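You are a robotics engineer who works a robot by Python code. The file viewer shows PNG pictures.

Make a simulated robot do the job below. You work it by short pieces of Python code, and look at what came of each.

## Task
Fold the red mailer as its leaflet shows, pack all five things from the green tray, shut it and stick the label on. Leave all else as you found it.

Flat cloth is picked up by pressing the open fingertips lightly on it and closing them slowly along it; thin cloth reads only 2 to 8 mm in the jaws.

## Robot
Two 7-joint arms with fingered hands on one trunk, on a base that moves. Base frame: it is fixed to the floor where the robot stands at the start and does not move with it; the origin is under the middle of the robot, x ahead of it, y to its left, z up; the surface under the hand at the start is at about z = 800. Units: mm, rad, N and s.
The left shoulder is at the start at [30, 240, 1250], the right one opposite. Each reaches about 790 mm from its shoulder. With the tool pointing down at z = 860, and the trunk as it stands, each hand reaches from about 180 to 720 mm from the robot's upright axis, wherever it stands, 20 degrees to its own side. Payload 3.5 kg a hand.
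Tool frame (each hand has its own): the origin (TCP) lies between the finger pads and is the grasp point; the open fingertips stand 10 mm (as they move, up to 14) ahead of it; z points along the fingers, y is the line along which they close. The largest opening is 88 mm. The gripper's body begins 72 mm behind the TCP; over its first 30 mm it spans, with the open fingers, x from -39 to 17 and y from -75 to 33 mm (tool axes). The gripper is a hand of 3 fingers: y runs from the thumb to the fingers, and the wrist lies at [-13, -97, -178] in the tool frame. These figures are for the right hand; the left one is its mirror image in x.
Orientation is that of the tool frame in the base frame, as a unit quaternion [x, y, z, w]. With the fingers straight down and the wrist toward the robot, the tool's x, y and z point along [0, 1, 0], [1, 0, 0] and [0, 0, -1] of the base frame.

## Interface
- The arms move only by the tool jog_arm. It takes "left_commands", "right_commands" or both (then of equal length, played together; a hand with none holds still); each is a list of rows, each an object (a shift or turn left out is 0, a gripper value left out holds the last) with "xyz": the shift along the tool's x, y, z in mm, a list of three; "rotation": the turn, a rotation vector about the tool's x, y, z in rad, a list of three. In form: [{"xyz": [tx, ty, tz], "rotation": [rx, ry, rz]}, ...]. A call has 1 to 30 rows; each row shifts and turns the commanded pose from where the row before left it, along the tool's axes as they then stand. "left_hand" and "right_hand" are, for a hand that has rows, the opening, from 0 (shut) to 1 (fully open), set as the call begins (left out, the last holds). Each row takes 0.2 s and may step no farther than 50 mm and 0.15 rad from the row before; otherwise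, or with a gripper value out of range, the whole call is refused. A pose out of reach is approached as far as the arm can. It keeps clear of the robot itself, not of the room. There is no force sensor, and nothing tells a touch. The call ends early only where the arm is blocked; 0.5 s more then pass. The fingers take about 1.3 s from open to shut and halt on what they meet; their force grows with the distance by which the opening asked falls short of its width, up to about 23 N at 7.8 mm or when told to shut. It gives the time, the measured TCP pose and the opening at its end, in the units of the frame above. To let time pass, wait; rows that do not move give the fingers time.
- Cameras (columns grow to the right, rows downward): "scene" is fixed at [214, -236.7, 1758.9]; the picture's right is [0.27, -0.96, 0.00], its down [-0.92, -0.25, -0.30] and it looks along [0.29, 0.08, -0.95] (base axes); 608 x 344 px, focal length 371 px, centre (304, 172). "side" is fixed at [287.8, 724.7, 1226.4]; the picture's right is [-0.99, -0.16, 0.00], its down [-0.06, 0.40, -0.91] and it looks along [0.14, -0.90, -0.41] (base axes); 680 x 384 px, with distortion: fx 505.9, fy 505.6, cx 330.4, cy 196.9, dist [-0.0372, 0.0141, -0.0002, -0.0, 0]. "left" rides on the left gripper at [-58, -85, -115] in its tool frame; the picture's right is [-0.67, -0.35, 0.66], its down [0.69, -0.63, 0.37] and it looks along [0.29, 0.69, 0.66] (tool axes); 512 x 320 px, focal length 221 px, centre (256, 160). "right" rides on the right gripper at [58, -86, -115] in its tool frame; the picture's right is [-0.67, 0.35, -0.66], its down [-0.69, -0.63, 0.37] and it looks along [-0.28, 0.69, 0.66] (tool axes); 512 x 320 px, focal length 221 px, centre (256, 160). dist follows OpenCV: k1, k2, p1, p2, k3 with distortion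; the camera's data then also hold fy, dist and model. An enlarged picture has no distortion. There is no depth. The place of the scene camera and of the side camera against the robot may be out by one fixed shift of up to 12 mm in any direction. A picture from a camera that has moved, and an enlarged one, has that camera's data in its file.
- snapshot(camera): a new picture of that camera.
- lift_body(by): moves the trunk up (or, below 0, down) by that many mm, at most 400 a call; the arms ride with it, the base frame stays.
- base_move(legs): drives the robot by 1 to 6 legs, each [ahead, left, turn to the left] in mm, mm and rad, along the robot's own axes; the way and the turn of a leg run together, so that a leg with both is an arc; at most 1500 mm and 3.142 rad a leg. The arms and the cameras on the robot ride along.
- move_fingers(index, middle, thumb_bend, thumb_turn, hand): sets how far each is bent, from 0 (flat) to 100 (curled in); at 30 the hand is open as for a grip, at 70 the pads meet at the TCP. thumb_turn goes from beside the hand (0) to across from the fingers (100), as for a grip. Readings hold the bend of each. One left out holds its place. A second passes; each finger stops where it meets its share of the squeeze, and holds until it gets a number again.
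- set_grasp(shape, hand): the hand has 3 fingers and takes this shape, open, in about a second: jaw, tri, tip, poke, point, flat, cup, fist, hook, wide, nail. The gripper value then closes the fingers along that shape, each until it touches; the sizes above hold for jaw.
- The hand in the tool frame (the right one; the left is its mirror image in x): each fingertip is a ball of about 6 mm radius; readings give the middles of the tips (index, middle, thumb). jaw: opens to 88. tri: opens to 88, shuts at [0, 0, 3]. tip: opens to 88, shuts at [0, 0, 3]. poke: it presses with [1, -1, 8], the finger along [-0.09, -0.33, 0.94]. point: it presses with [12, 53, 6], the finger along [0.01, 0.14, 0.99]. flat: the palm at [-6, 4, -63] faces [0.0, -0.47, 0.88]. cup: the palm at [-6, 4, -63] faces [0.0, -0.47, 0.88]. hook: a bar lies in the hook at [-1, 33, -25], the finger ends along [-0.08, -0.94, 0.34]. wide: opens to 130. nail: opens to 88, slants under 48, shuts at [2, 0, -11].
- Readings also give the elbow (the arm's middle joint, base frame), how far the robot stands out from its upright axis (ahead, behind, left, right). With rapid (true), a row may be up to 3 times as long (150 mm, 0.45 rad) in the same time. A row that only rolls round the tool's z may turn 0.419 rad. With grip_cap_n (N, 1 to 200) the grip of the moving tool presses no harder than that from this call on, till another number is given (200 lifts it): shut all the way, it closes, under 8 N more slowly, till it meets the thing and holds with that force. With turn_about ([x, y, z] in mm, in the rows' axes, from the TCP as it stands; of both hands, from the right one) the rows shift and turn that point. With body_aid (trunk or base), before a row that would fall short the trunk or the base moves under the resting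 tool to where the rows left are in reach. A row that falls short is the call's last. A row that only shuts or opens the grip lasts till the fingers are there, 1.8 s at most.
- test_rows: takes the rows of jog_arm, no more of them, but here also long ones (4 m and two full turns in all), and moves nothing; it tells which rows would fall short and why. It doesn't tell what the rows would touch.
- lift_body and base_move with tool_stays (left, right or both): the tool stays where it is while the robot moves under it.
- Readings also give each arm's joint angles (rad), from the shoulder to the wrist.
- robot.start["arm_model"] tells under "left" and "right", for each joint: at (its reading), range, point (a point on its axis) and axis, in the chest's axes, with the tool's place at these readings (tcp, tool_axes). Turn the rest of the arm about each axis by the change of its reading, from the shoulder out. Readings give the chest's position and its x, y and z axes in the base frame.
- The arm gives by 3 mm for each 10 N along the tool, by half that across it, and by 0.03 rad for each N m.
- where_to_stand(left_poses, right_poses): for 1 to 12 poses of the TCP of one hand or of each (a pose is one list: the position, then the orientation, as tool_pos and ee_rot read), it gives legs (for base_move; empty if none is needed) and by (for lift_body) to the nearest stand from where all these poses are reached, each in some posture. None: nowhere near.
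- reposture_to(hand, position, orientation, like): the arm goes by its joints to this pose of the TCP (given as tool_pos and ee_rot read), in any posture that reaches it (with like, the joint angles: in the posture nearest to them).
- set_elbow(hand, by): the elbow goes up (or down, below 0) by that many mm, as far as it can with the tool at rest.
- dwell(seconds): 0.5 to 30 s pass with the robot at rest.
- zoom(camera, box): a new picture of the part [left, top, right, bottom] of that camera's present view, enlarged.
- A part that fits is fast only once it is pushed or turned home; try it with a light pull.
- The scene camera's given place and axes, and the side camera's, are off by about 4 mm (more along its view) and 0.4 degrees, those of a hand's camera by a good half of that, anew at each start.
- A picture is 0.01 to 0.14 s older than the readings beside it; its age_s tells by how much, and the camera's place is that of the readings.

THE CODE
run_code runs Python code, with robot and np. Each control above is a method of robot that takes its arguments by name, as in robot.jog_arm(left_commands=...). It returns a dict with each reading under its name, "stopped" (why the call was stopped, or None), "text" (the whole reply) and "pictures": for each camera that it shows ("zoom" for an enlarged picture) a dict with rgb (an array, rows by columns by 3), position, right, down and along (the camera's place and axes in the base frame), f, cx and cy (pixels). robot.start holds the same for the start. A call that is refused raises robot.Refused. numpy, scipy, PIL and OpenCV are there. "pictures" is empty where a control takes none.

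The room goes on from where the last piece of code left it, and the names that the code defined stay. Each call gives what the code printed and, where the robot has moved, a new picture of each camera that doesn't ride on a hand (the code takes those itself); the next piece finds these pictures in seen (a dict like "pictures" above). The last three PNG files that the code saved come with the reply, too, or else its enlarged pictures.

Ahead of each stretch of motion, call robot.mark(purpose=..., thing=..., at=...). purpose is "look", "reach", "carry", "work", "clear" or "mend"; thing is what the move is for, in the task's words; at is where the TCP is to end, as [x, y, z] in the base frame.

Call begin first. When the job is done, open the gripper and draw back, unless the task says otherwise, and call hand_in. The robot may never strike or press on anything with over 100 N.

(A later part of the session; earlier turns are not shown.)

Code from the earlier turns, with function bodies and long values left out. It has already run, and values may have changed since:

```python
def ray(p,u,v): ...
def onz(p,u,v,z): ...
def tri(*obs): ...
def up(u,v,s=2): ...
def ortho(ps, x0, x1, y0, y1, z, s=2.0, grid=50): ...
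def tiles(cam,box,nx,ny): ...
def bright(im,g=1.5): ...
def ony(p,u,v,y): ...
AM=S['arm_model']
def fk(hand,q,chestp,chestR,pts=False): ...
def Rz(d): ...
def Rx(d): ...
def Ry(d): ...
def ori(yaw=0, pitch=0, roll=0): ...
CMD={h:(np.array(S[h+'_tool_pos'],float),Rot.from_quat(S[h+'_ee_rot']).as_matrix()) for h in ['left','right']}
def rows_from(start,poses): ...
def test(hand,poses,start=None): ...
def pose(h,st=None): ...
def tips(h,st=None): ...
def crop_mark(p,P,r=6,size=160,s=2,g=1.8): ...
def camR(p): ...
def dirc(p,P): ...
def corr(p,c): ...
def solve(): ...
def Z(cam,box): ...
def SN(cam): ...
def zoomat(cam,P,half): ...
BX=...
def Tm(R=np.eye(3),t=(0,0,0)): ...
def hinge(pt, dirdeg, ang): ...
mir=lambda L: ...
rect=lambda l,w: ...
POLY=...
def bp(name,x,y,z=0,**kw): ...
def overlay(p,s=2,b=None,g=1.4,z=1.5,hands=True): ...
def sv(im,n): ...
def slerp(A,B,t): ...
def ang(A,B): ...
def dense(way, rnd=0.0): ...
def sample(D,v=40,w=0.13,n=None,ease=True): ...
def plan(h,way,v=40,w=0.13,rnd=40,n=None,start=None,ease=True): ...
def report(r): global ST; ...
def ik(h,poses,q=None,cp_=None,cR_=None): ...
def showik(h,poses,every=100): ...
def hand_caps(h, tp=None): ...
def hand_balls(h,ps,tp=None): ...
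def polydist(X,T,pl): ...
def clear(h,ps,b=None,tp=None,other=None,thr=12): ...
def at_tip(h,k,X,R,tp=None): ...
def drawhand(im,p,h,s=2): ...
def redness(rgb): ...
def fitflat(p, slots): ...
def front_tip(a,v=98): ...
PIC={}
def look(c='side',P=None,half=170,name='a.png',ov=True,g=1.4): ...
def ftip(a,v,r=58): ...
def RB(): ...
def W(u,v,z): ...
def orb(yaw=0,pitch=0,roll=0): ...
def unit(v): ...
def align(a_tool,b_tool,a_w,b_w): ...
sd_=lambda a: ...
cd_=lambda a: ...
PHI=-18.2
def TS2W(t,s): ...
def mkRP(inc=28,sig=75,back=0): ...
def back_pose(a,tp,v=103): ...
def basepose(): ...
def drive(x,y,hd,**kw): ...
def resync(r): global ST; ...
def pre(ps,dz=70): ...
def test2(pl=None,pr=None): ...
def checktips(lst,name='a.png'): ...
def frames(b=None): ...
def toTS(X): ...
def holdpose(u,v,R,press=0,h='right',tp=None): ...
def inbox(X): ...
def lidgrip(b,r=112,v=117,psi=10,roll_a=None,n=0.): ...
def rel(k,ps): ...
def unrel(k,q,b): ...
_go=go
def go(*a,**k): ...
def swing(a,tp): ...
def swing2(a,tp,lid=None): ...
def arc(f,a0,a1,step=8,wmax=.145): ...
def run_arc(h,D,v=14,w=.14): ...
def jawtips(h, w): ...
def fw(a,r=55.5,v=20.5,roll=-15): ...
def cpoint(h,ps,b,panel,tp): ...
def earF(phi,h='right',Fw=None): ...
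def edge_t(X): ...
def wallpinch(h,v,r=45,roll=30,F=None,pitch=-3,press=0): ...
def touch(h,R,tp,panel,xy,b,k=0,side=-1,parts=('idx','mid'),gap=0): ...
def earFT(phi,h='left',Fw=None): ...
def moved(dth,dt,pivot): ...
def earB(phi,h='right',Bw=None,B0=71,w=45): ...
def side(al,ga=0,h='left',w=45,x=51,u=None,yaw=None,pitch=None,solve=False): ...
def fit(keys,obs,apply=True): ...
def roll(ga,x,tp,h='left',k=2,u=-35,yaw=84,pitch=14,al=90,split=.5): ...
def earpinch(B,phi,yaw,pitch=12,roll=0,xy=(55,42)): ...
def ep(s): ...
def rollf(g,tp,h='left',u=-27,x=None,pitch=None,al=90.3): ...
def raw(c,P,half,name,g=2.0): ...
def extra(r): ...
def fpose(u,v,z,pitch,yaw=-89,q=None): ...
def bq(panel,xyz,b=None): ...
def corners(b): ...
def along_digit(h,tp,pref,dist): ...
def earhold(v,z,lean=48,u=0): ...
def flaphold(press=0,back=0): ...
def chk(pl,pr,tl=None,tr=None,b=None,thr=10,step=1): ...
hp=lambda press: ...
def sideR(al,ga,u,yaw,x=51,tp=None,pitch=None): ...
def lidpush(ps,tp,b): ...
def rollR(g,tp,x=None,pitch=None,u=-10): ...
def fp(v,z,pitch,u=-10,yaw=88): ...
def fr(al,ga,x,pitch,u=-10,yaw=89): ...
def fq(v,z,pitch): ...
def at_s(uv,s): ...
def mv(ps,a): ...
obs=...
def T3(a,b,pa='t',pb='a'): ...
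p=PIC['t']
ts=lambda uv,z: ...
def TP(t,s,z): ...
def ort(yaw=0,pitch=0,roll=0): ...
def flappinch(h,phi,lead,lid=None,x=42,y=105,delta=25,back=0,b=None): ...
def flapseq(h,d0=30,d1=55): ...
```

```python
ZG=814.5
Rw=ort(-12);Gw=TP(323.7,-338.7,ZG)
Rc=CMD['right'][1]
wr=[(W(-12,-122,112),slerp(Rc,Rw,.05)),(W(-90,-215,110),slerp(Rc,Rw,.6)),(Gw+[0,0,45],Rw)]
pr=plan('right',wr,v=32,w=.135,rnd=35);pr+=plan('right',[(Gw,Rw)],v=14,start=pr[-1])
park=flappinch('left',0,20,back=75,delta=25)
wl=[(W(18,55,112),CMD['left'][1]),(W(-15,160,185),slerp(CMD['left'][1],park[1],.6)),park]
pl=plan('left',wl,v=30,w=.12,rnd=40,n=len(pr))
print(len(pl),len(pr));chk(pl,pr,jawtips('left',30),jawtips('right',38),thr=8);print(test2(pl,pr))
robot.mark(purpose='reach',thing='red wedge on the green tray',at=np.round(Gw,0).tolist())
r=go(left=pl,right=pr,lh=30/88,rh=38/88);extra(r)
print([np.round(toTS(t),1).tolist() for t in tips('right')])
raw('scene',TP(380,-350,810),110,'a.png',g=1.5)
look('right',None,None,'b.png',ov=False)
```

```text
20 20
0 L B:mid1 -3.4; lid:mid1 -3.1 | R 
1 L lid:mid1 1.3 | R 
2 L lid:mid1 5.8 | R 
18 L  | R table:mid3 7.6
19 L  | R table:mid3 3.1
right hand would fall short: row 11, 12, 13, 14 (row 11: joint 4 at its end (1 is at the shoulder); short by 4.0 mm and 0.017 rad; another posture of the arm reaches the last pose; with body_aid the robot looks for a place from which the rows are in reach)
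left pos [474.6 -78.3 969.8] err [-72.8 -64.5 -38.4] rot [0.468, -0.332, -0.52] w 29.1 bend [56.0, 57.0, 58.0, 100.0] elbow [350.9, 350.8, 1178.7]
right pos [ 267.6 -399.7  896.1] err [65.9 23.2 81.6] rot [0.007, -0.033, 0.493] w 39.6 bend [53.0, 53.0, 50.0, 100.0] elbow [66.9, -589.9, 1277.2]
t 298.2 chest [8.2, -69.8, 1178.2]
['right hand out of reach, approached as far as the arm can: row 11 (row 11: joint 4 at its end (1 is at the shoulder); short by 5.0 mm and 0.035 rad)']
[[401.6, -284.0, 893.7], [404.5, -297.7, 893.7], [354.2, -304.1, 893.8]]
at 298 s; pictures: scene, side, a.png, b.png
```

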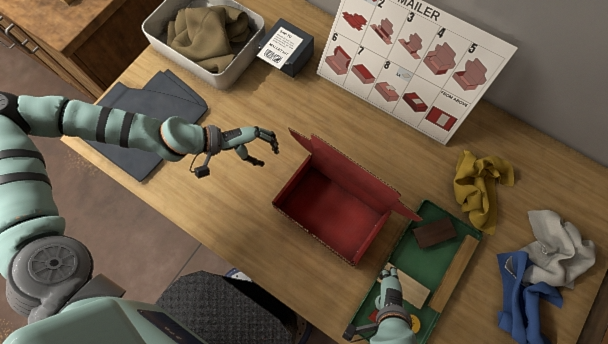

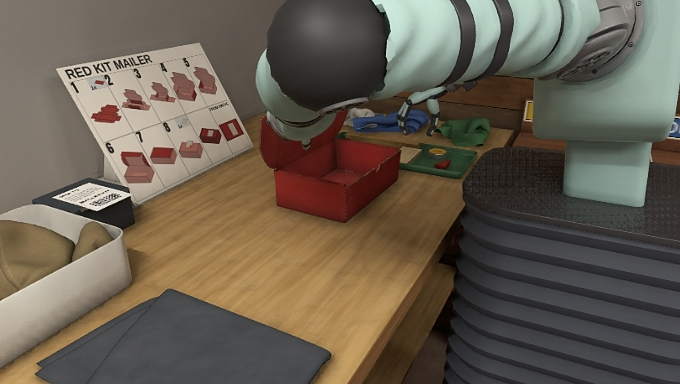

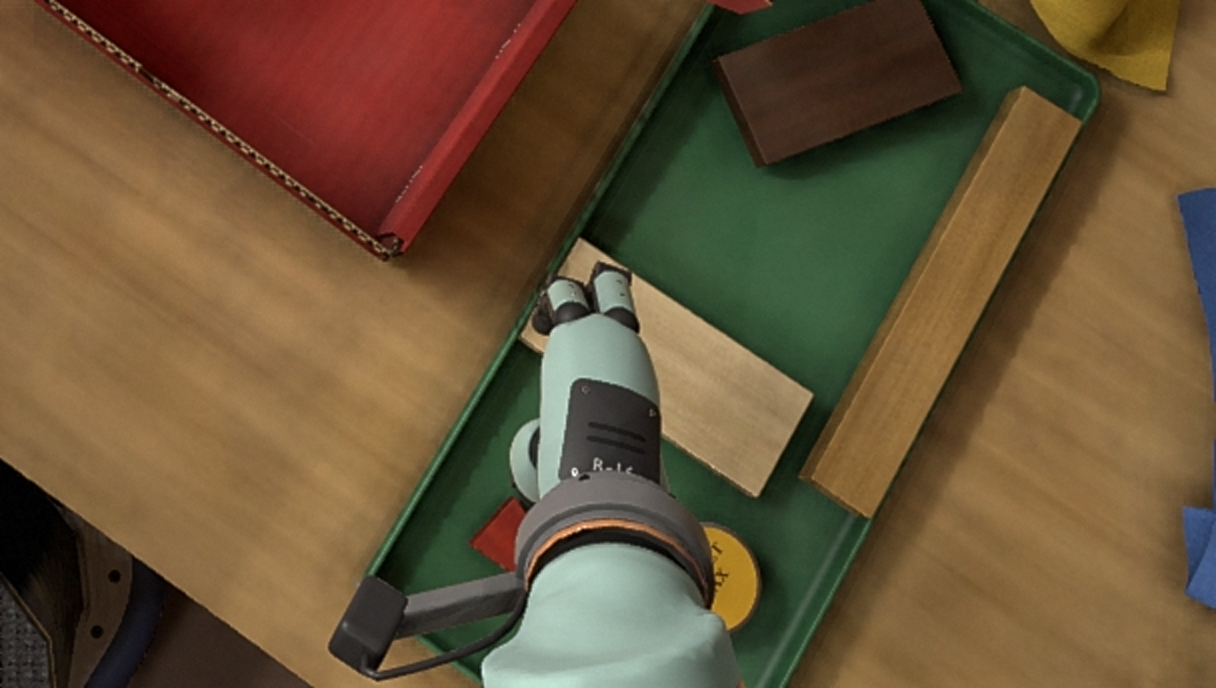

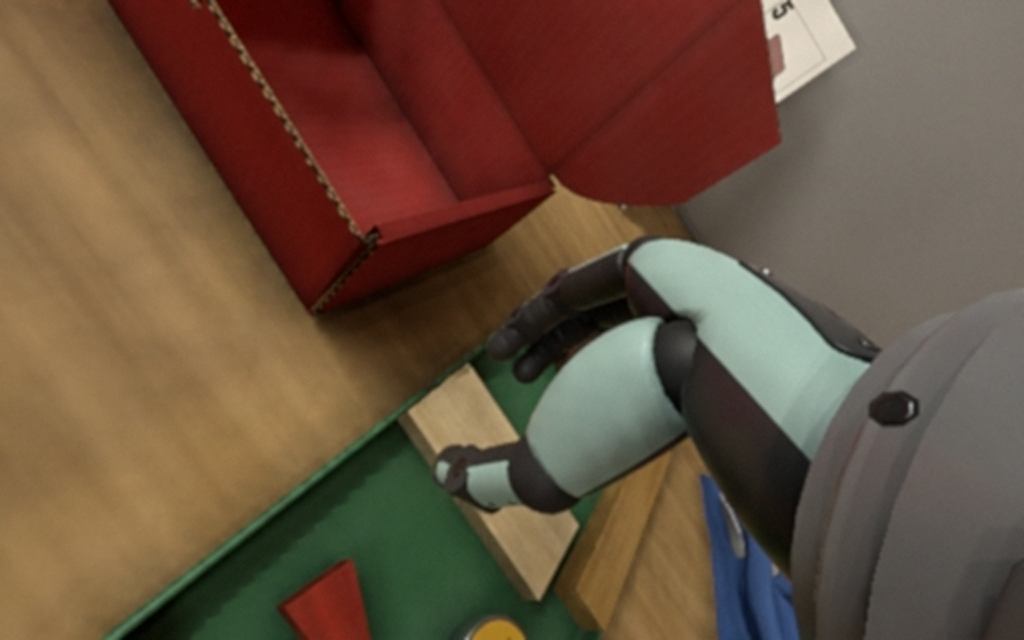

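```python
def go(left=None,right=None,**k):
    t=test2(left,right)
    if 'every row is in reach' not in t and not k.pop('force',False):
        print('NOT MOVED:',t);raise RuntimeError('out of reach')
    r=_go(left=left,right=right,**k)
    if r.get('stopped') or 'out of reach' in r['text']:
        print('SHORT');extra(r)
        for h in('left','right'): CMD[h]=pose(h)
    return r
robot.mark(purpose='reach',thing='red wedge on the green tray',at=np.round(Gw,0).tolist())
r=robot.lift_body(by=55,tool_stays='both');resync(r);extra(r)
raw('scene',W(0,-25,40),135,'b.png',g=2.0)
raw('side',W(0,-25,70),130,'c.png',g=1.6)
```

```text
left pos [476.5 -79.7 968.7] err [0. 0. 0.] rot [0.0, 0.0, 0.0] w 29.2 bend [56.0, 57.0, 58.0, 100.0] elbow [344.8, 341.0, 1185.1]
right pos [ 267.7 -400.5  895.8] err [0. 0. 0.] rot [0.0, 0.0, 0.0] w 39.6 bend [53.0, 53.0, 50.0, 100.0] elbow [93.6, -579.6, 1291.6]
t 299.8 chest [-6.6, -66.0, 1232.7]
robot [2.1, -71.9, -0.316]
[]
at 300 s; pictures: scene, side, b.png, c.png
```

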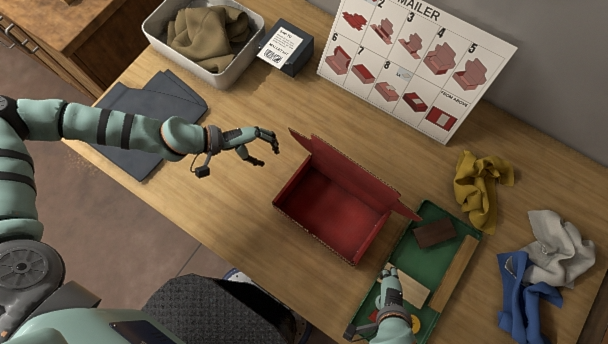

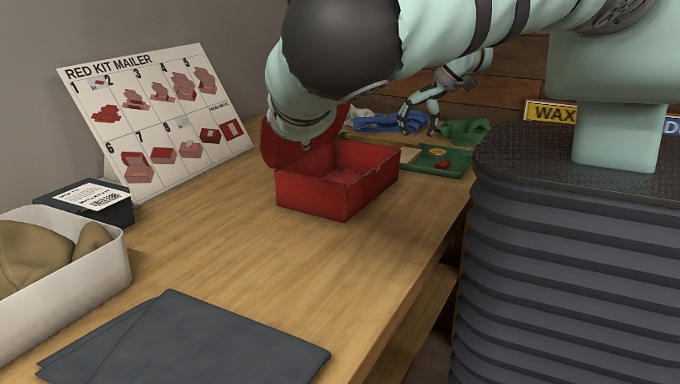

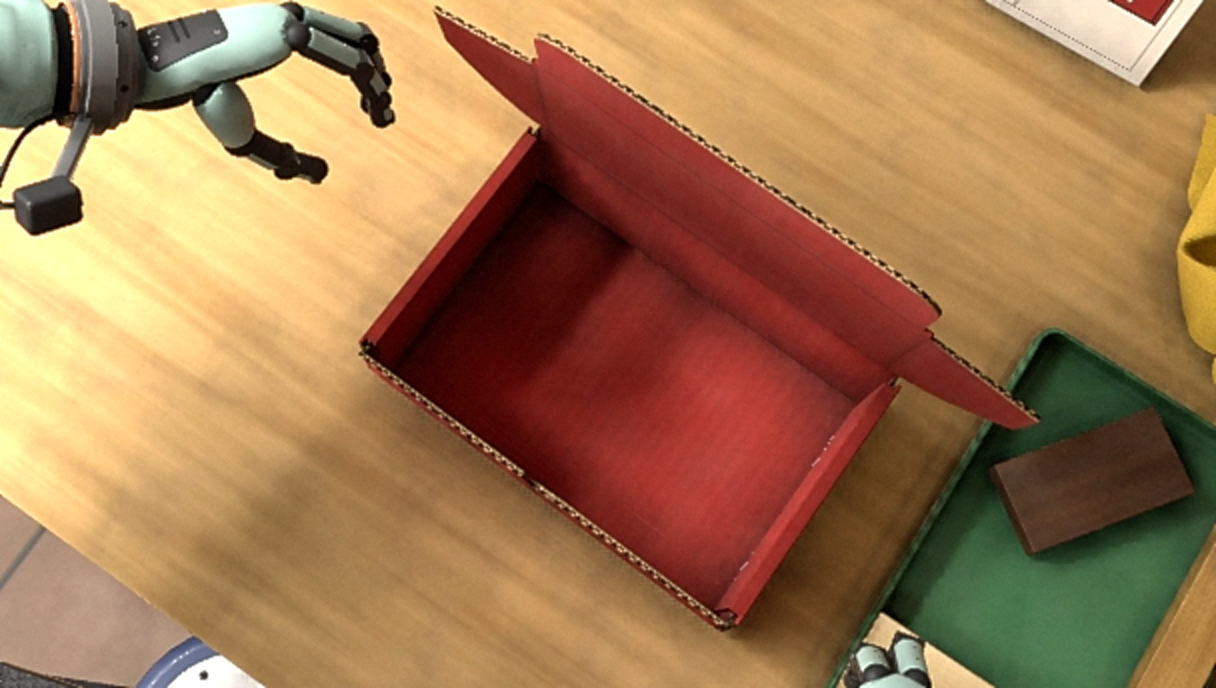

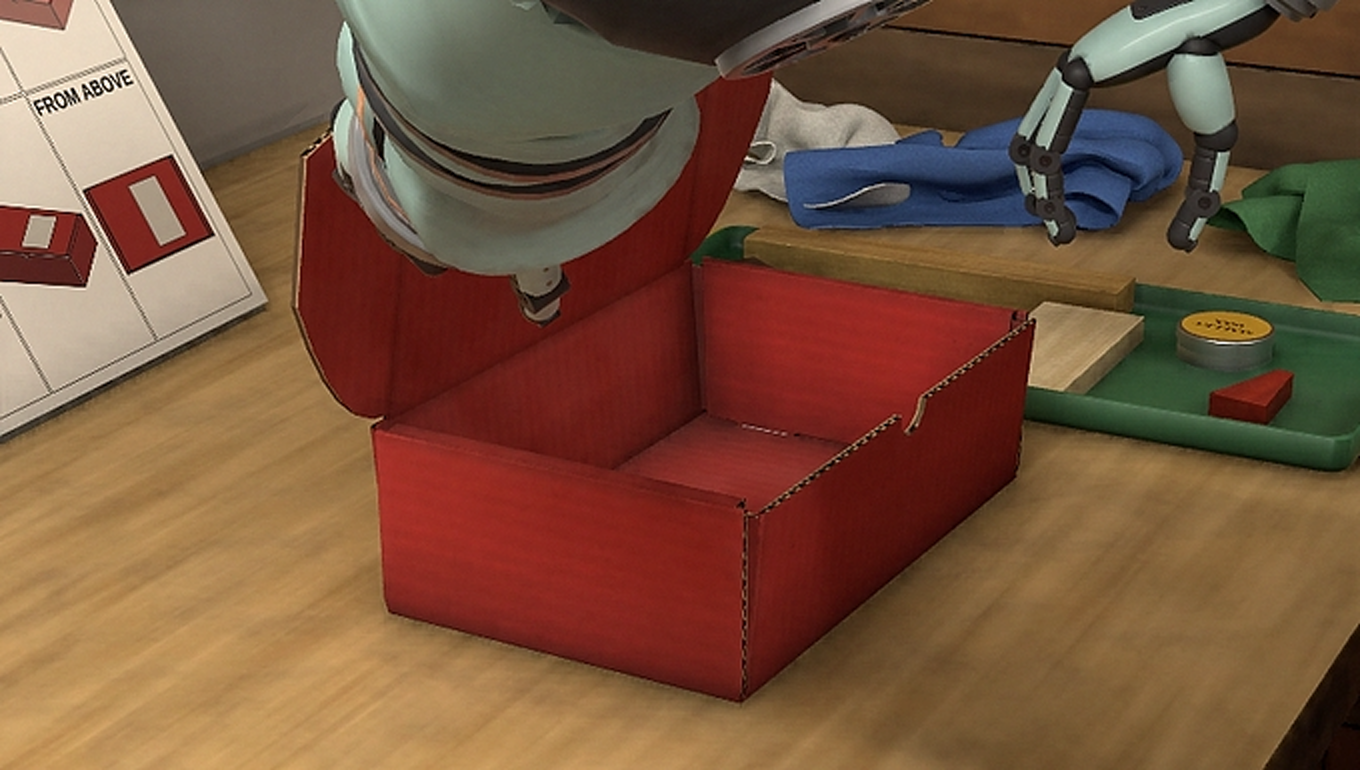

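```python
obs=[('b','F',(73,120.3,0),(730,626)),('b','F',(73,-120.3,0),(362,354)),('b','flR',(63,120,0),(1040,420)),('b','flL',(63,-120,0),(437,8)),('b','oR',(74,77.5,-1.5),(901,388)),('b','oL',(74,77.5,-1.5),(360,343)),('b','oR',(74,-77.5,-1.5),(740,624)),('b','oL',(74,-77.5,-1.5),(529,127)),
('c','oL',(0,-77.5,-1.5),(388,610)),('c','oL',(0,77.5,-1.5),(743,701)),('c','oL',(74,-77.5,-1.5),(373,427)),('c','F',(73,120.3,0),(1032,321)),('c','F',(0,120.3,-1.5),(1016,478)),('c','flL',(63,-120,0),(304,155)),('c','B',(73,-120.3,0),(693,262))]
fit(['x','y','th','F','B','lid'],obs);print(np.round(toTS(W(0,0,0))),np.degrees(BX['th'])-PHI)
pr=plan('right',[(Gw+[8,-2,38],Rw)],v=26,w=.12);pr+=plan('right',[(Gw,Rw)],v=13,start=pr[-1])
park=flappinch('left',0,20,back=75,delta=25)
pl=plan('left',[park],v=20,w=.1,n=len(pr))
chk(pl,pr,jawtips('left',30),jawtips('right',38),thr=12)
r=go(left=pl,right=pr);extra(r)
print([np.round(toTS(t),1).tolist() for t in tips('right')])
raw('side',TP(330,-340,815),45,'a.png',g=1.6)
raw('right',TP(324,-340,812),50,'b.png',g=1.6)
```

```text
{'x': 422.9, 'y': -249.4, 'th': -0.3692, 'F': 85.9, 'B': 86.6, 'lid': 10.7} res mm [1.  0.2 0.9 0.6 1.  0.4 0.5 0.7 0.4 0.3 2.8 1.1 0.6 0.9 0.6]
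[ 480. -105.  800.] -2.9549721284742994
8 L  | R table:mid3 8.1
9 L  | R table:mid3 3.1
left pos [ 539.7  -56.5 1008.3] err [0.3 1.5 0.3] rot [-0.002, -0.003, -0.002] w 29.2 bend [56.0, 57.0, 58.0, 100.0] elbow [284.7, 352.2, 1099.1]
right pos [ 198.4 -424.   816.7] err [-3.3 -1.1  2.2] rot [-0.003, 0.001, 0.001] w 39.6 bend [53.0, 53.0, 50.0, 100.0] elbow [52.7, -592.1, 1183.8]
t 302.8 chest [-7.2, -65.2, 1235.7]
[]
[[346.5, -340.8, 813.5], [342.5, -354.3, 813.7], [295.2, -336.1, 815.2]]
at 303 s; pictures: scene, side, a.png, b.png
```

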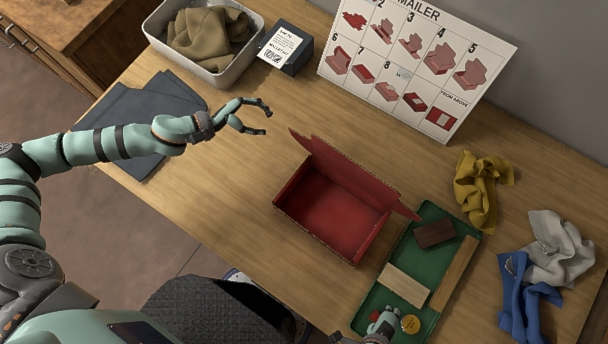

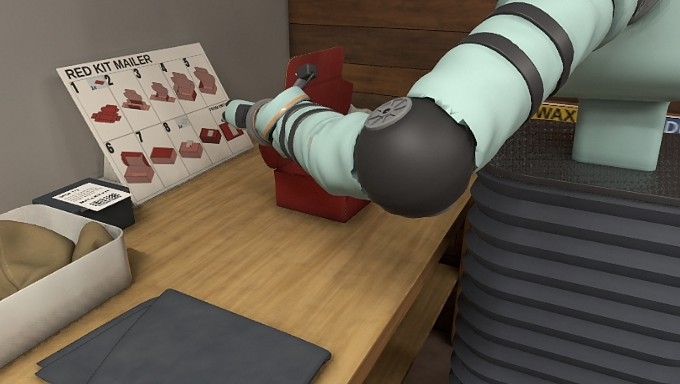

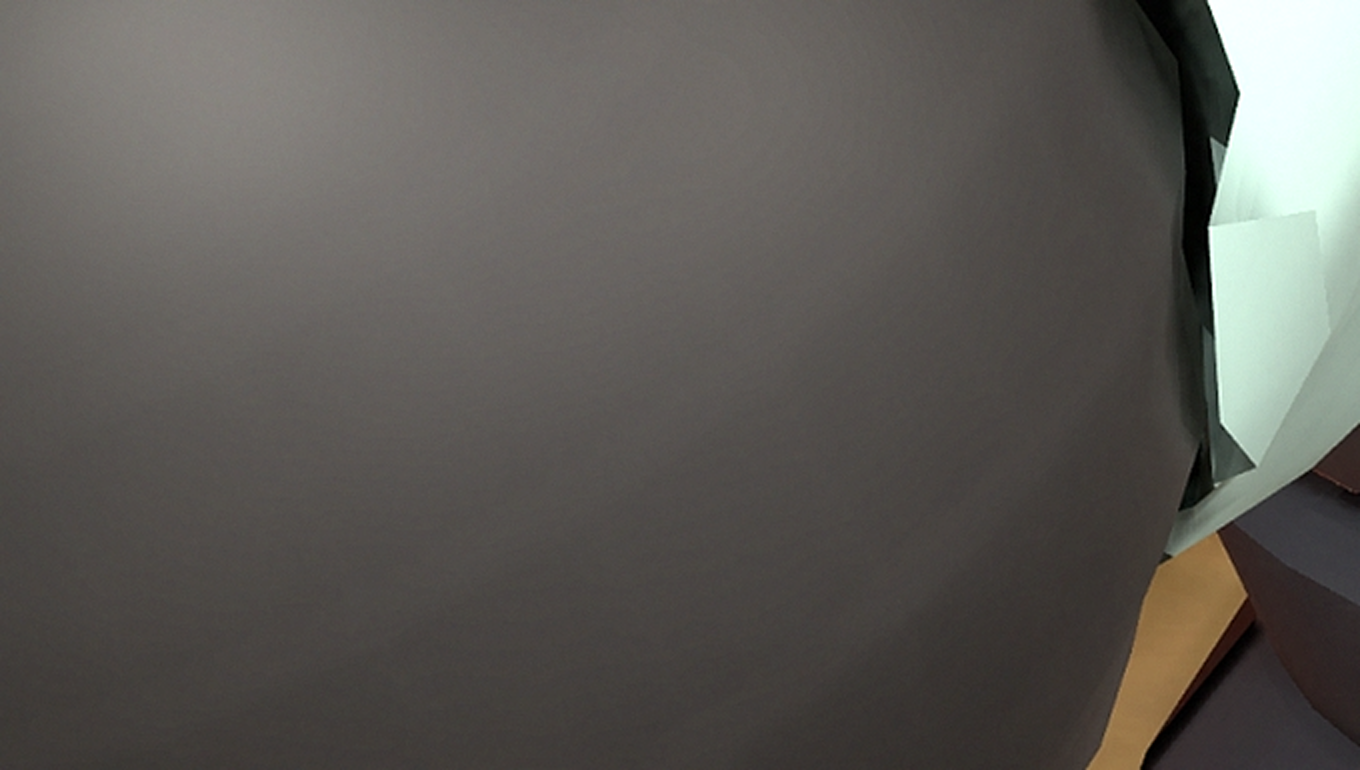

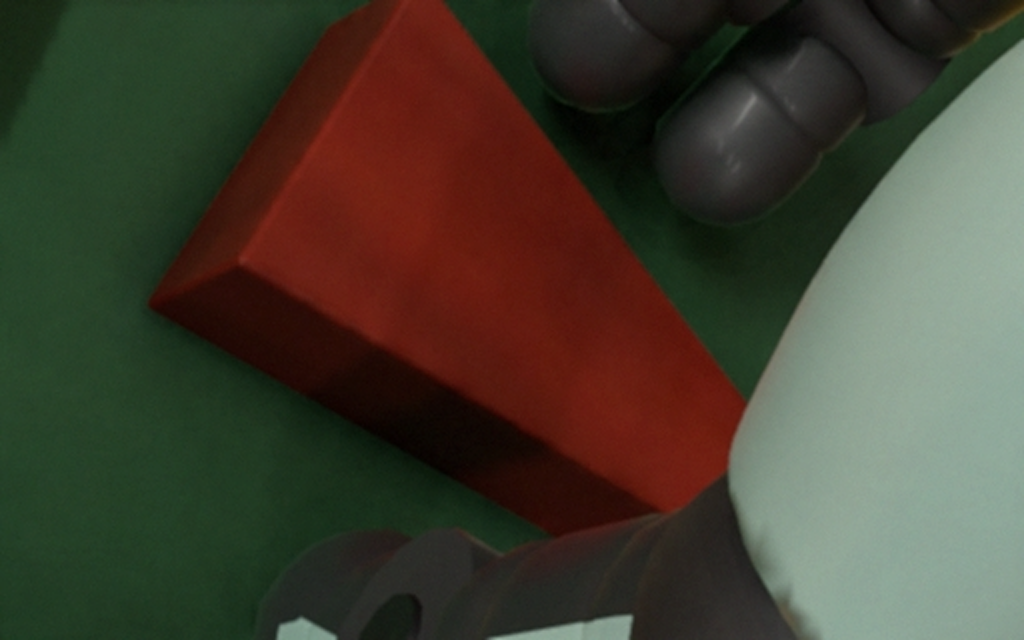

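```python
p=PIC['b']
for z in(814,816,818):
    A=onz(p,*up(243,264),z);o,d=ray(p,*up(150,305));k=np.dot((A-o)[:2],d[:2])/np.dot(d[:2],d[:2]);print(z,np.round(toTS(A),1),'bottom z',round((o+d*k)[2],1))
off=np.array([2.6,1.,-2.])
tg=(Gw+off+[0,0,-0.5],Rw)
robot.mark(purpose='reach',thing='red wedge on the green tray',at=np.round(Gw,0).tolist())
r=go(right=[tg]*5,rh=0.0);extra(r)
print([np.round(toTS(t),1).tolist() for t in tips('right')])
raw('right',TP(324,-340,812),55,'b.png',g=1.6)
```

```text
814 [ 316.  -317.5  814. ] bottom z 802.7
816 [ 314.9 -316.5  816. ] bottom z 804.9
818 [ 313.8 -315.6  818. ] bottom z 807.1
left pos [ 539.7  -56.4 1008.2] err [0.3 1.6 0.2] rot [-0.002, -0.003, -0.002] w 29.2 bend [56.0, 57.0, 58.0, 100.0] elbow [284.7, 352.2, 1099.1]
right pos [ 202.3 -423.9  813.6] err [-2.  -2.   1.6] rot [-0.002, -0.001, 0.001] w 18.7 bend [63.0, 66.0, 58.0, 100.0] elbow [54.6, -591.9, 1180.1]
t 304.3 chest [-7.2, -65.1, 1235.7]
[]
[[338.5, -337.9, 810.9], [333.2, -350.5, 810.8], [305.4, -335.4, 811.3]]
at 304 s; pictures: scene, side, b.png
```

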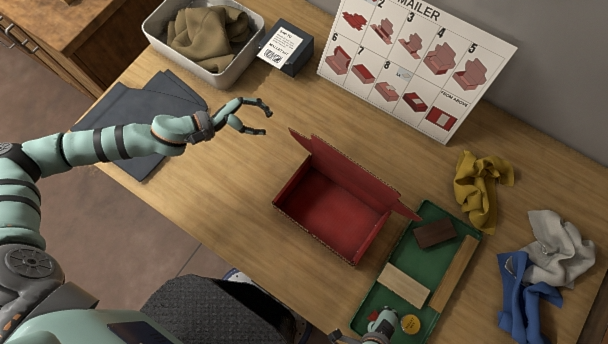

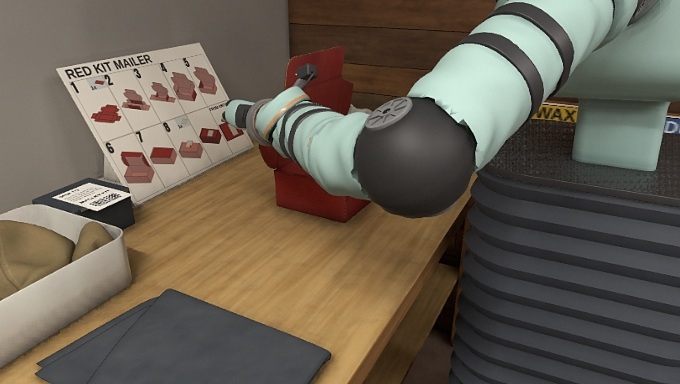

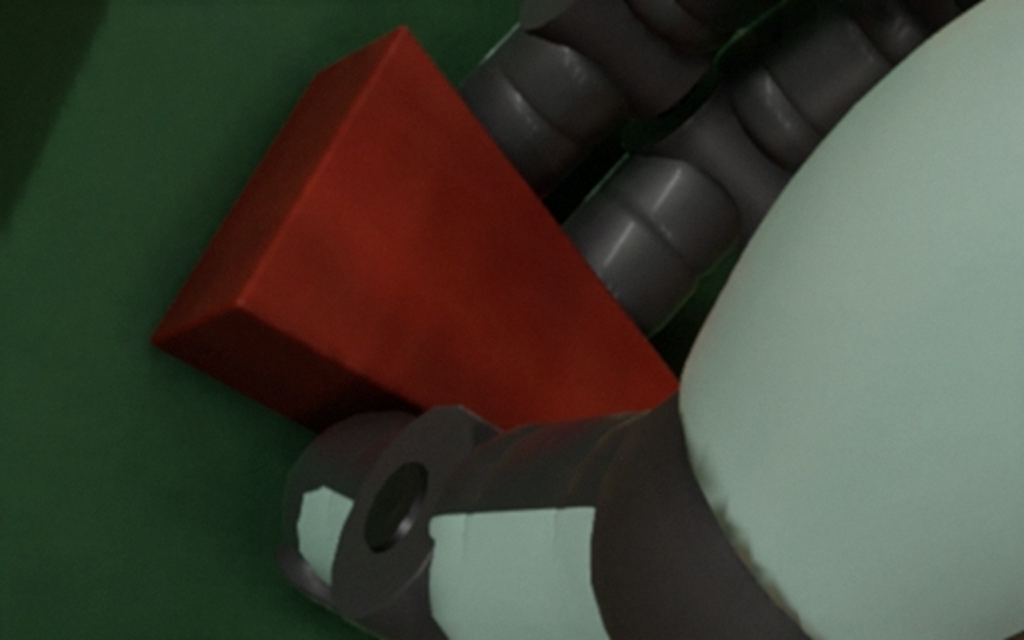

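```python
def offs(ps,o=None): return (ps[0]+(off if o is None else o),ps[1])
Rp=orb(8,0,0);Pp=W(2,84,14.6)
way=[(TP(340,-332,872),Rw),(W(-50,-130,112),slerp(Rw,Rp,.5)),(W(0,60,100),Rp),(Pp+[0,0,35],Rp)]
pr=plan('right',[offs(w) for w in way],v=36,w=.12,rnd=40);pr+=plan('right',[offs((Pp,Rp))],v=12,start=pr[-1])
print(len(pr));chk(None,pr,None,None,thr=14)
robot.mark(purpose='carry',thing='red wedge',at=np.round(Pp,0).tolist())
r=go(right=pr);extra(r)
print(np.round(inbox(pose('right')[0]),1))
look('right',None,None,'b.png',g=1.8)
```

```text
18
13 L  | R sL:idx1 12.2; iL:idx1 10.7
14 L  | R sL:idx1 11.9; iL:idx1 10.5
15 L  | R eBL:idx1 13.8; sL:idx1 11.5; iL:idx1 10.1
16 L  | R base:mid3 5.3; eBL:idx1 13.5; sL:idx1 11.1; iL:idx1 9.6; table:mid3 8.3
17 L  | R base:mid3 0.6; eBL:idx1 13.4; sL:palm 9.8; iL:palm 8.9; table:mid3 3.6
left pos [ 539.6  -56.4 1008.1] err [0.2 1.6 0.1] rot [-0.002, 0.001, -0.001] w 29.2 bend [56.0, 57.0, 58.0, 100.0] elbow [283.7, 355.0, 1098.8]
right pos [ 455.8 -172.4  813. ] err [-1.9 -1.7  0.4] rot [-0.001, 0.004, -0.001] w 0.0 bend [72.0, 72.0, 74.0, 100.0] elbow [247.1, -382.7, 1146.1]
t 308.8 chest [-5.9, -63.6, 1234.8]
[]
[ 2.9 83.6 13. ]
at 309 s; pictures: scene, side, b.png
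```

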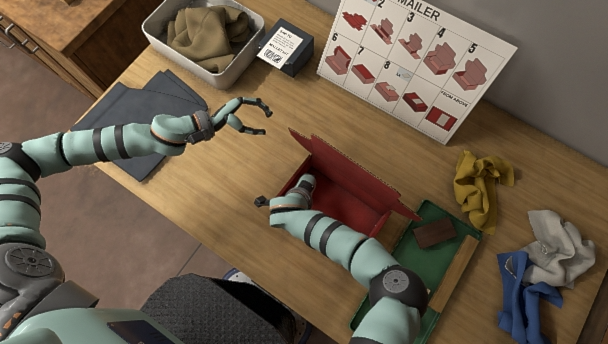

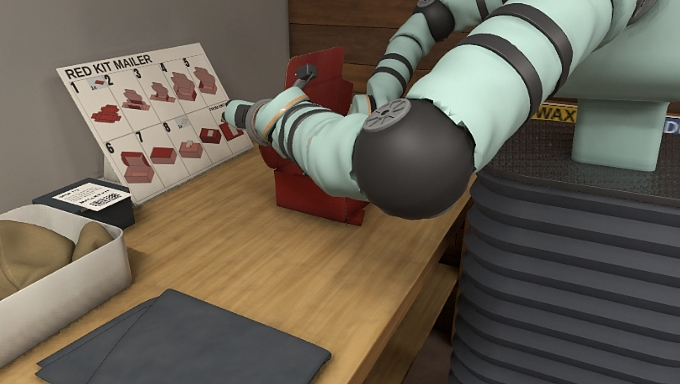

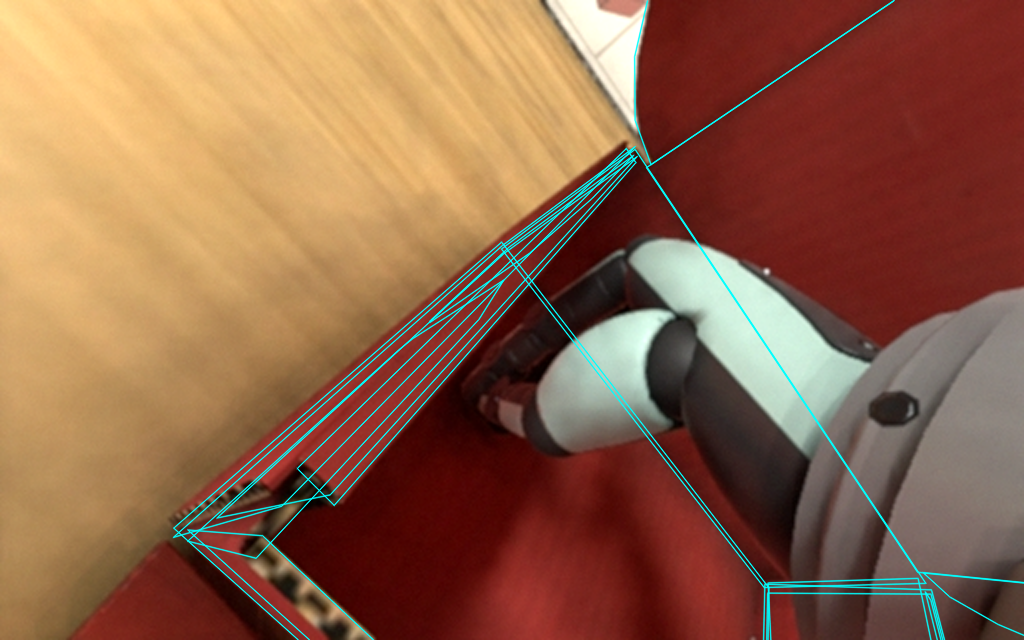

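```python
raw('scene',TP(380,-230,810),190,'a.png',g=1.6)
raw('side',TP(380,-150,810),110,'b.png',g=1.6)
look('left',None,None,'c.png',ov=False)
```

```text
at 309 s; pictures: a.png, b.png, c.png
```

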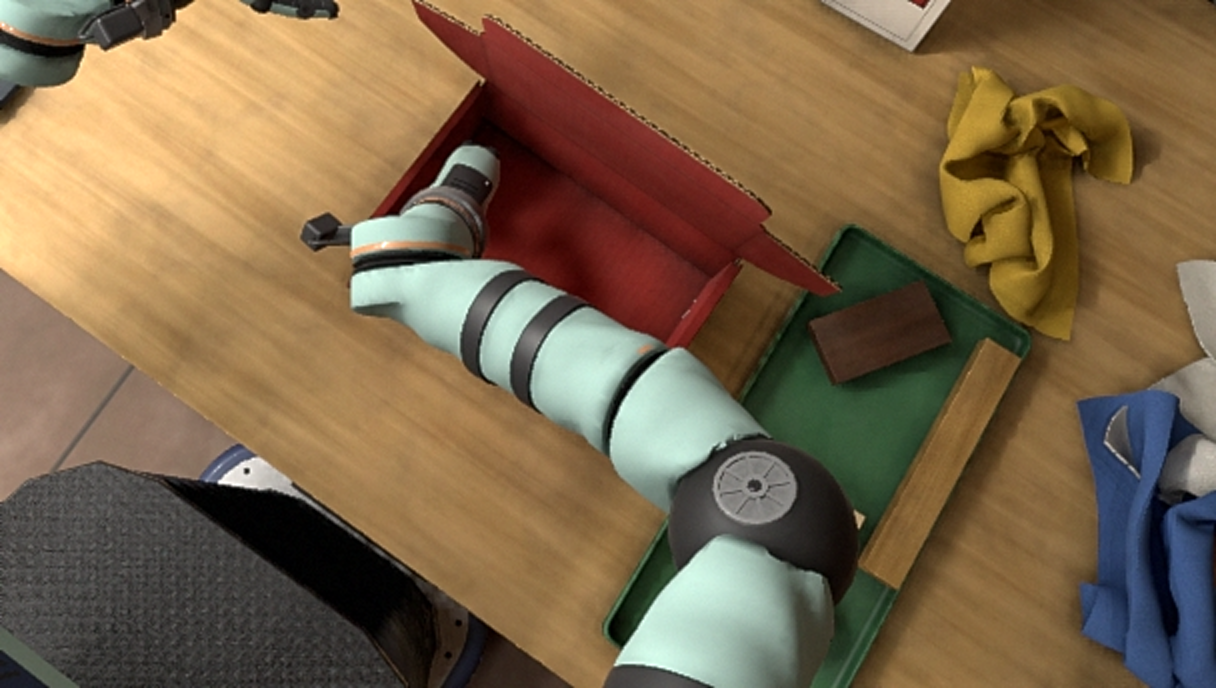

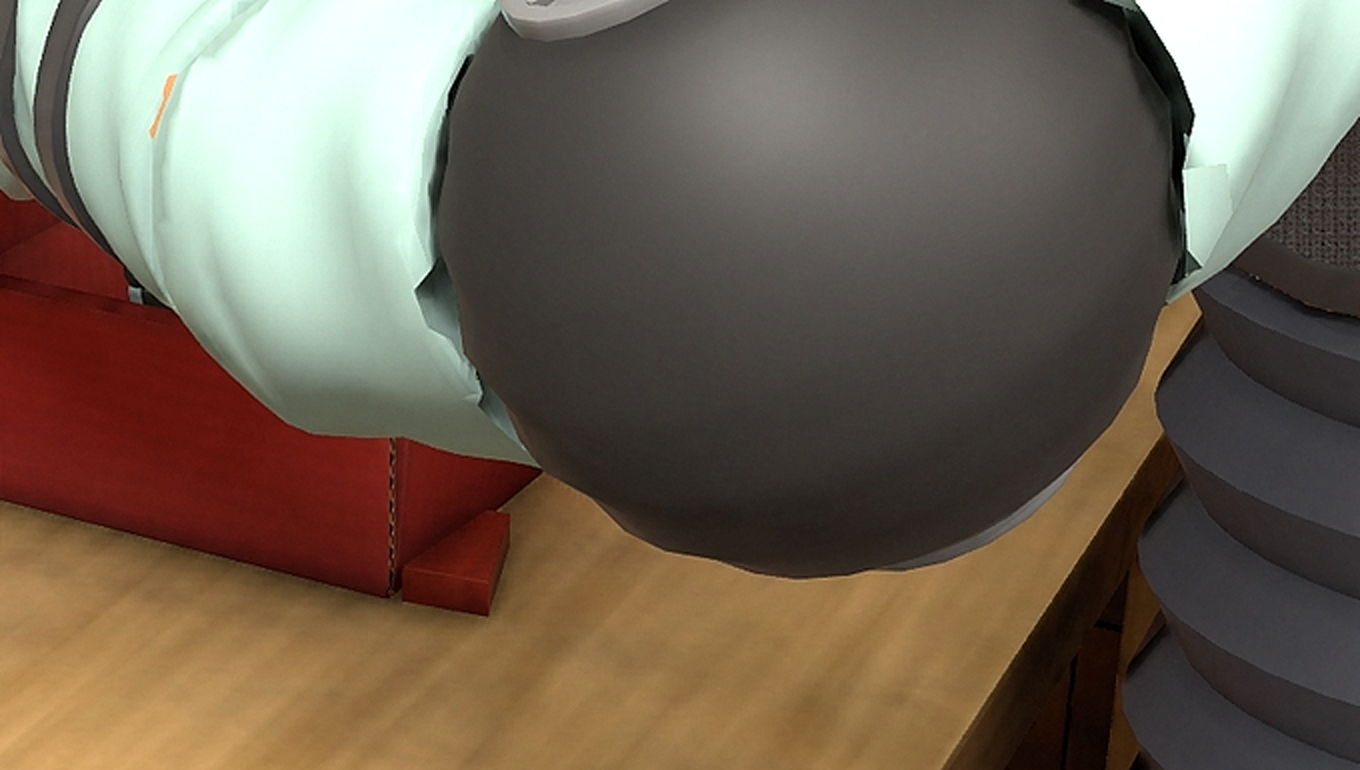

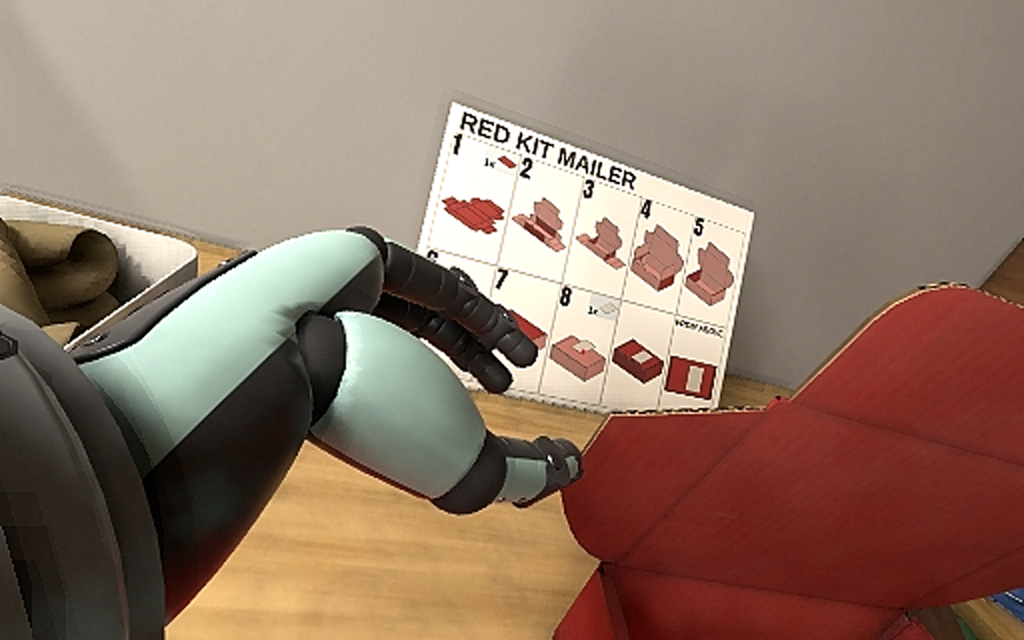

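```python
p=PIC['b']
for uv,z in(((403,566),811.5),((490,583),811.5),((488,510),811.5),((510,514),811.5),((403,601),800),((488,615),800),((391,597),800)): print(uv,np.round(inbox(onz(p,*up(*uv),z)),1))
```

```text
(403, 566) [-80.  121.3  11.5]
(490, 583) [-108.   118.5   11.5]
(488, 510) [-84.5  73.2  11.5]
(510, 514) [-91.8  72.4  11.5]
(403, 601) [-80.5 121.9   0. ]
(488, 615) [-107.1  117.4    0. ]
(391, 597) [-76.  121.3   0. ]
at 309 s; pictures: none, as the robot has not moved
```

```python
tp66=jawtips('right',66);Rb=orb(0,0,0)
for u in np.arange(0,70,.5):
    X,r_,N=hand_balls('right',(W(u,-5,26),Rb),tp66);T=frames()
    d=np.minimum(polydist(X,T['B'],POLY['B']),polydist(X,T['lid'],POLY['lid']))-r_
    if d.min()<=0: break
uc=u;print(uc,N[np.argmin(d)],np.round(inbox(X[np.argmin(d)])))
Rpl=ort(0.4);Gp=TP(425,-351.7,814.5)
pr=plan('right',[offs((W(8,50,28),Rb)),offs((W(uc-6,-5,26),Rb))],v=20,w=.1,rnd=20)
pr+=plan('right',[offs((W(uc+20,-5,26),Rb))],v=8,start=pr[-1]);n1=len(pr)
pr+=plan('right',[offs(w) for w in[(W(uc+8,-8,60),Rb),(W(10,-40,112),Rb),(W(-40,-190,108),Rpl),(Gp+[0,0,42],Rpl)]],v=36,w=.12,rnd=30,start=pr[-1])
pr+=plan('right',[offs((Gp,Rpl))],v=13,start=pr[-1])
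Rwl=orb(-82.7,0,0);Cw=W(-91,96.5,0)
def wedgeL(z): return (Cw+[0,0,z]-Rwl@np.array([2,0,0.]),Rwl)
pl=[CMD['left']]*(n1-1)+plan('left',[(W(-70,170,150),slerp(CMD['left'][1],Rwl,.6)),(wedgeL(75)[0]+RB()@[-12,12,0],Rwl)],v=25,w=.11,rnd=40,n=len(pr)-n1+1)
d=RB()@np.array([20,0,0]);bs=[{}]*n1+[{'x':BX['x']+d[0],'y':BX['y']+d[1]}]
print(len(pl),len(pr));chk(pl,pr,jawtips('left',62),tp66,b=bs,thr=10)
robot.mark(purpose='mend',thing='red wedge (free it from the box wall); plank next',at=np.round(Gp,0).tolist())
r=go(left=pl,right=pr,lh=62/88,rh=66/88);extra(r)
print([np.round(toTS(t),1).tolist() for t in tips('right')])
raw('scene',W(0,0,20),150,'a.png',g=1.7)
raw('left',Cw+[0,0,8],60,'b.png',g=1.4)
raw('right',Gp,80,'c.png',g=1.4)
```

```text
22.5 mid1 [ 71. -18.  60.]
30 27
0 L  | R base:mid3 3.4; table:mid3 6.4
1 L  | R base:mid3 9.4
3 L  | R B:mid1 7.7
4 L  | R B:mid1 4.9
5 L  | R B:mid1 3.7
6 L  | R B:mid1 -0.1; lid:mid1 8.3
7 L  | R B:mid1 -6.6; lid:mid1 2.9
8 L  | R B:mid1 -8.4; lid:mid1 -2.5
9 L  | R B:mid1 -9.4; lid:mid1 -7.3
10 L  | R B:idx1 -9.3; lid:mid1 -9.1
11 L  | R B:mid1 5.5; lid:mid1 4.9
25 L  | R table:mid3 6.5
26 L  | R table:mid3 2.3
27 L  | R table:mid3 2.3
28 L  | R table:mid3 2.3
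29 L  | R table:mid3 2.3
left pos [ 364.6 -109.6  875.3] err [0.5 0.9 0.3] rot [-0.01, 0.001, -0.003] w 62.1 bend [42.0, 42.0, 42.0, 99.0] elbow [421.3, 154.0, 1288.2]
right pos [ 294.5 -467.7  814.3] err [-2.  -1.9  1.8] rot [-0.0, -0.003, 0.002] w 66.0 bend [40.0, 40.0, 40.0, 99.0] elbow [67.8, -594.7, 1204.7]
t 315.9 chest [-7.5, -65.9, 1234.3]
[]
[[464.6, -346.5, 811.0], [465.4, -361.8, 810.2], [385.6, -353.0, 810.6]]
at 316 s; pictures: scene, side, a.png, b.png, c.png
```

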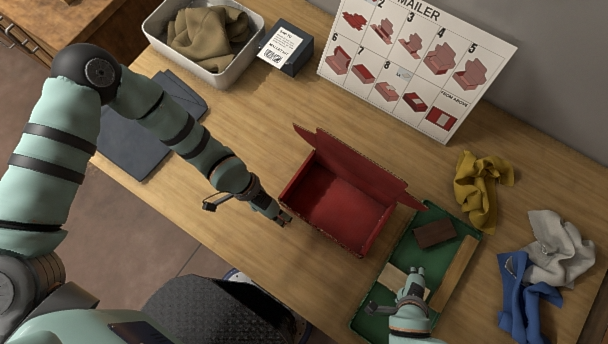

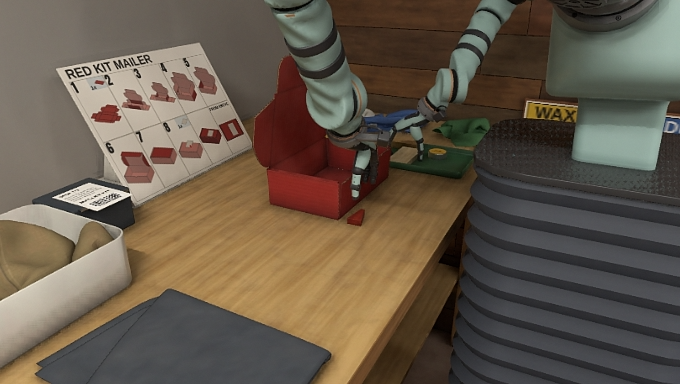

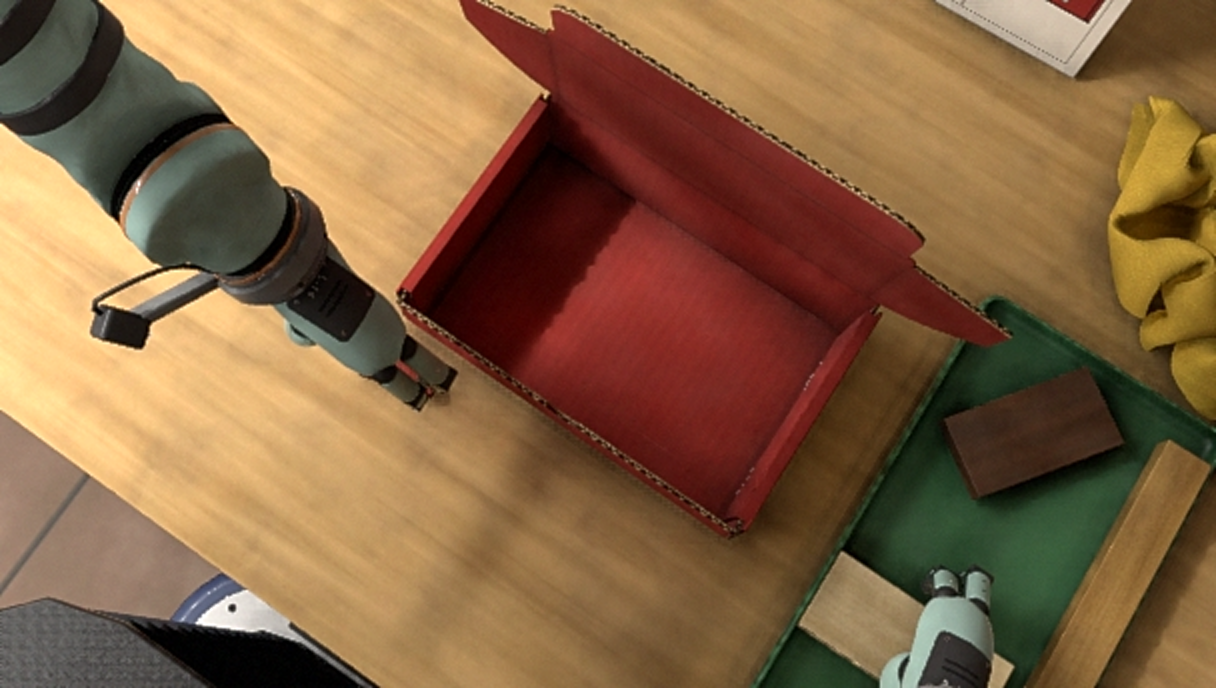

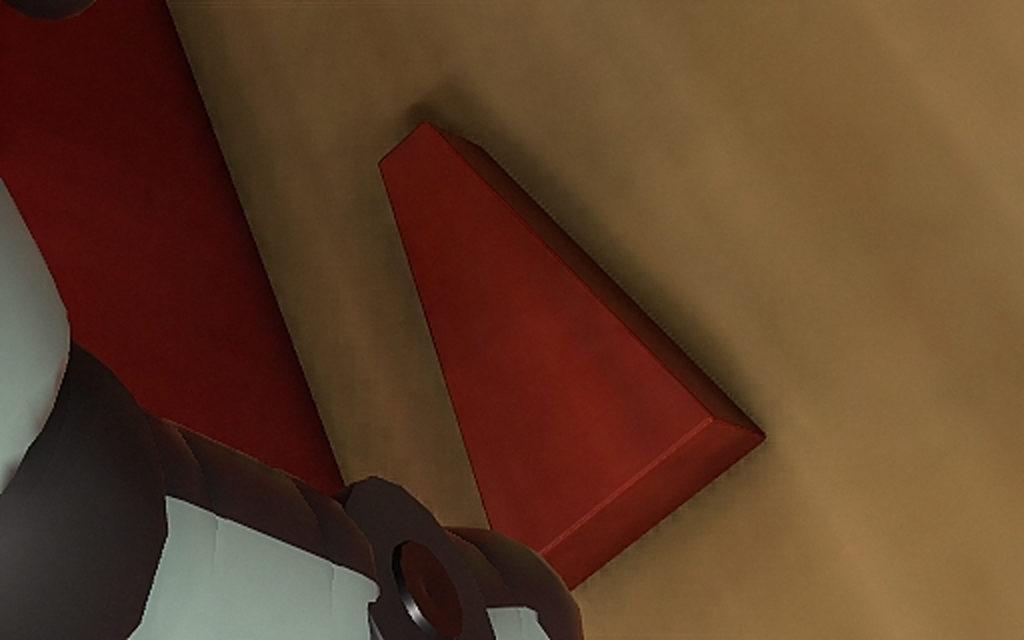

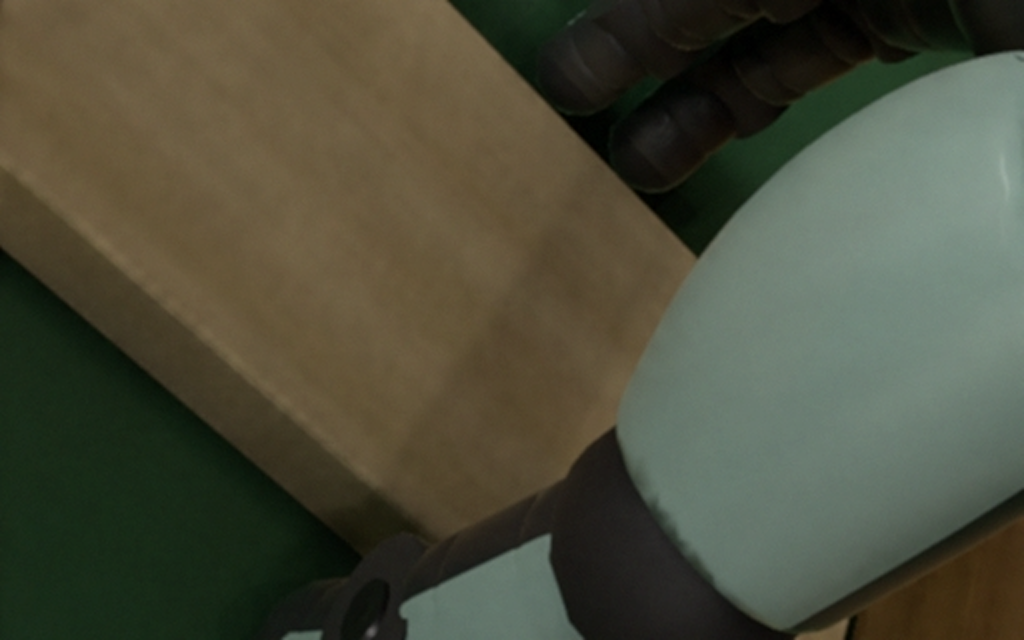

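```python
import inspect
print(POLY)
look('scene',[BX['x'],BX['y'],830],230,'a.png',ov=False)
look('side',[BX['x'],BX['y'],860],230,'b.png',ov=False)
```

```text
{'base': [(-76.5, -122.7), (76.5, -122.7), (76.5, 122.7), (-76.5, 122.7)], 'F': [(0, -120.3), (73, -120.3), (73, 120.3), (0, 120.3)], 'B': [(0, -120.3), (73, -120.3), (73, 120.3), (0, 120.3)], 'lid': [(0, -112.5), (150, -112.5), (150, 112.5), (0, 112.5)], 'tuck': [(0, -107.5), (48, -107.5), (62, -102), (67, -88), (67, 88), (62, 102), (48, 107.5), (0, 107.5)], 'flL': [(0, -2), (16, -6), (32, -17), (46, -34), (63, -64), (63, -120), (0, -143)], 'flR': [(0, 2), (16, 6), (32, 17), (46, 34), (63, 64), (63, 120), (0, 143)], 'eBL': [(0, -3), (68, -3), (72, -7), (72, -54), (47, -67), (0, -71)], 'eBR': [(0, 3), (68, 3), (72, 7), (72, 54), (47, 67), (0, 71)], 'eFL': [(0, 3), (68, 3), (72, 7), (72, 54), (47, 67), (0, 71)], 'eFR': [(0, -3), (68, -3), (72, -7), (72, -54), (47, -67), (0, -71)], 'oL': [(0, -77.5), (74, -77.5), (74, 77.5), (0, 77.5)], 'sL': [(0, -73.5), (6, -73.5), (6, 73.5), (0, 73.5)], 'iL': [(0, -73.5), (71, -70.5), (71, 70.5), (0, 73.5)], 'oR': [(0, -77.5), (74, -77.5), (74, 77.5), (0, 77.5)], 'sR': [(0, -73.5), (6, -73.5), (6, 73.5), (0, 73.5)], 'iR': [(0, -73.5), (71, -70.5), (71, 70.5), (0, 73.5)]}
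at 316 s; pictures: a.png, b.png
```

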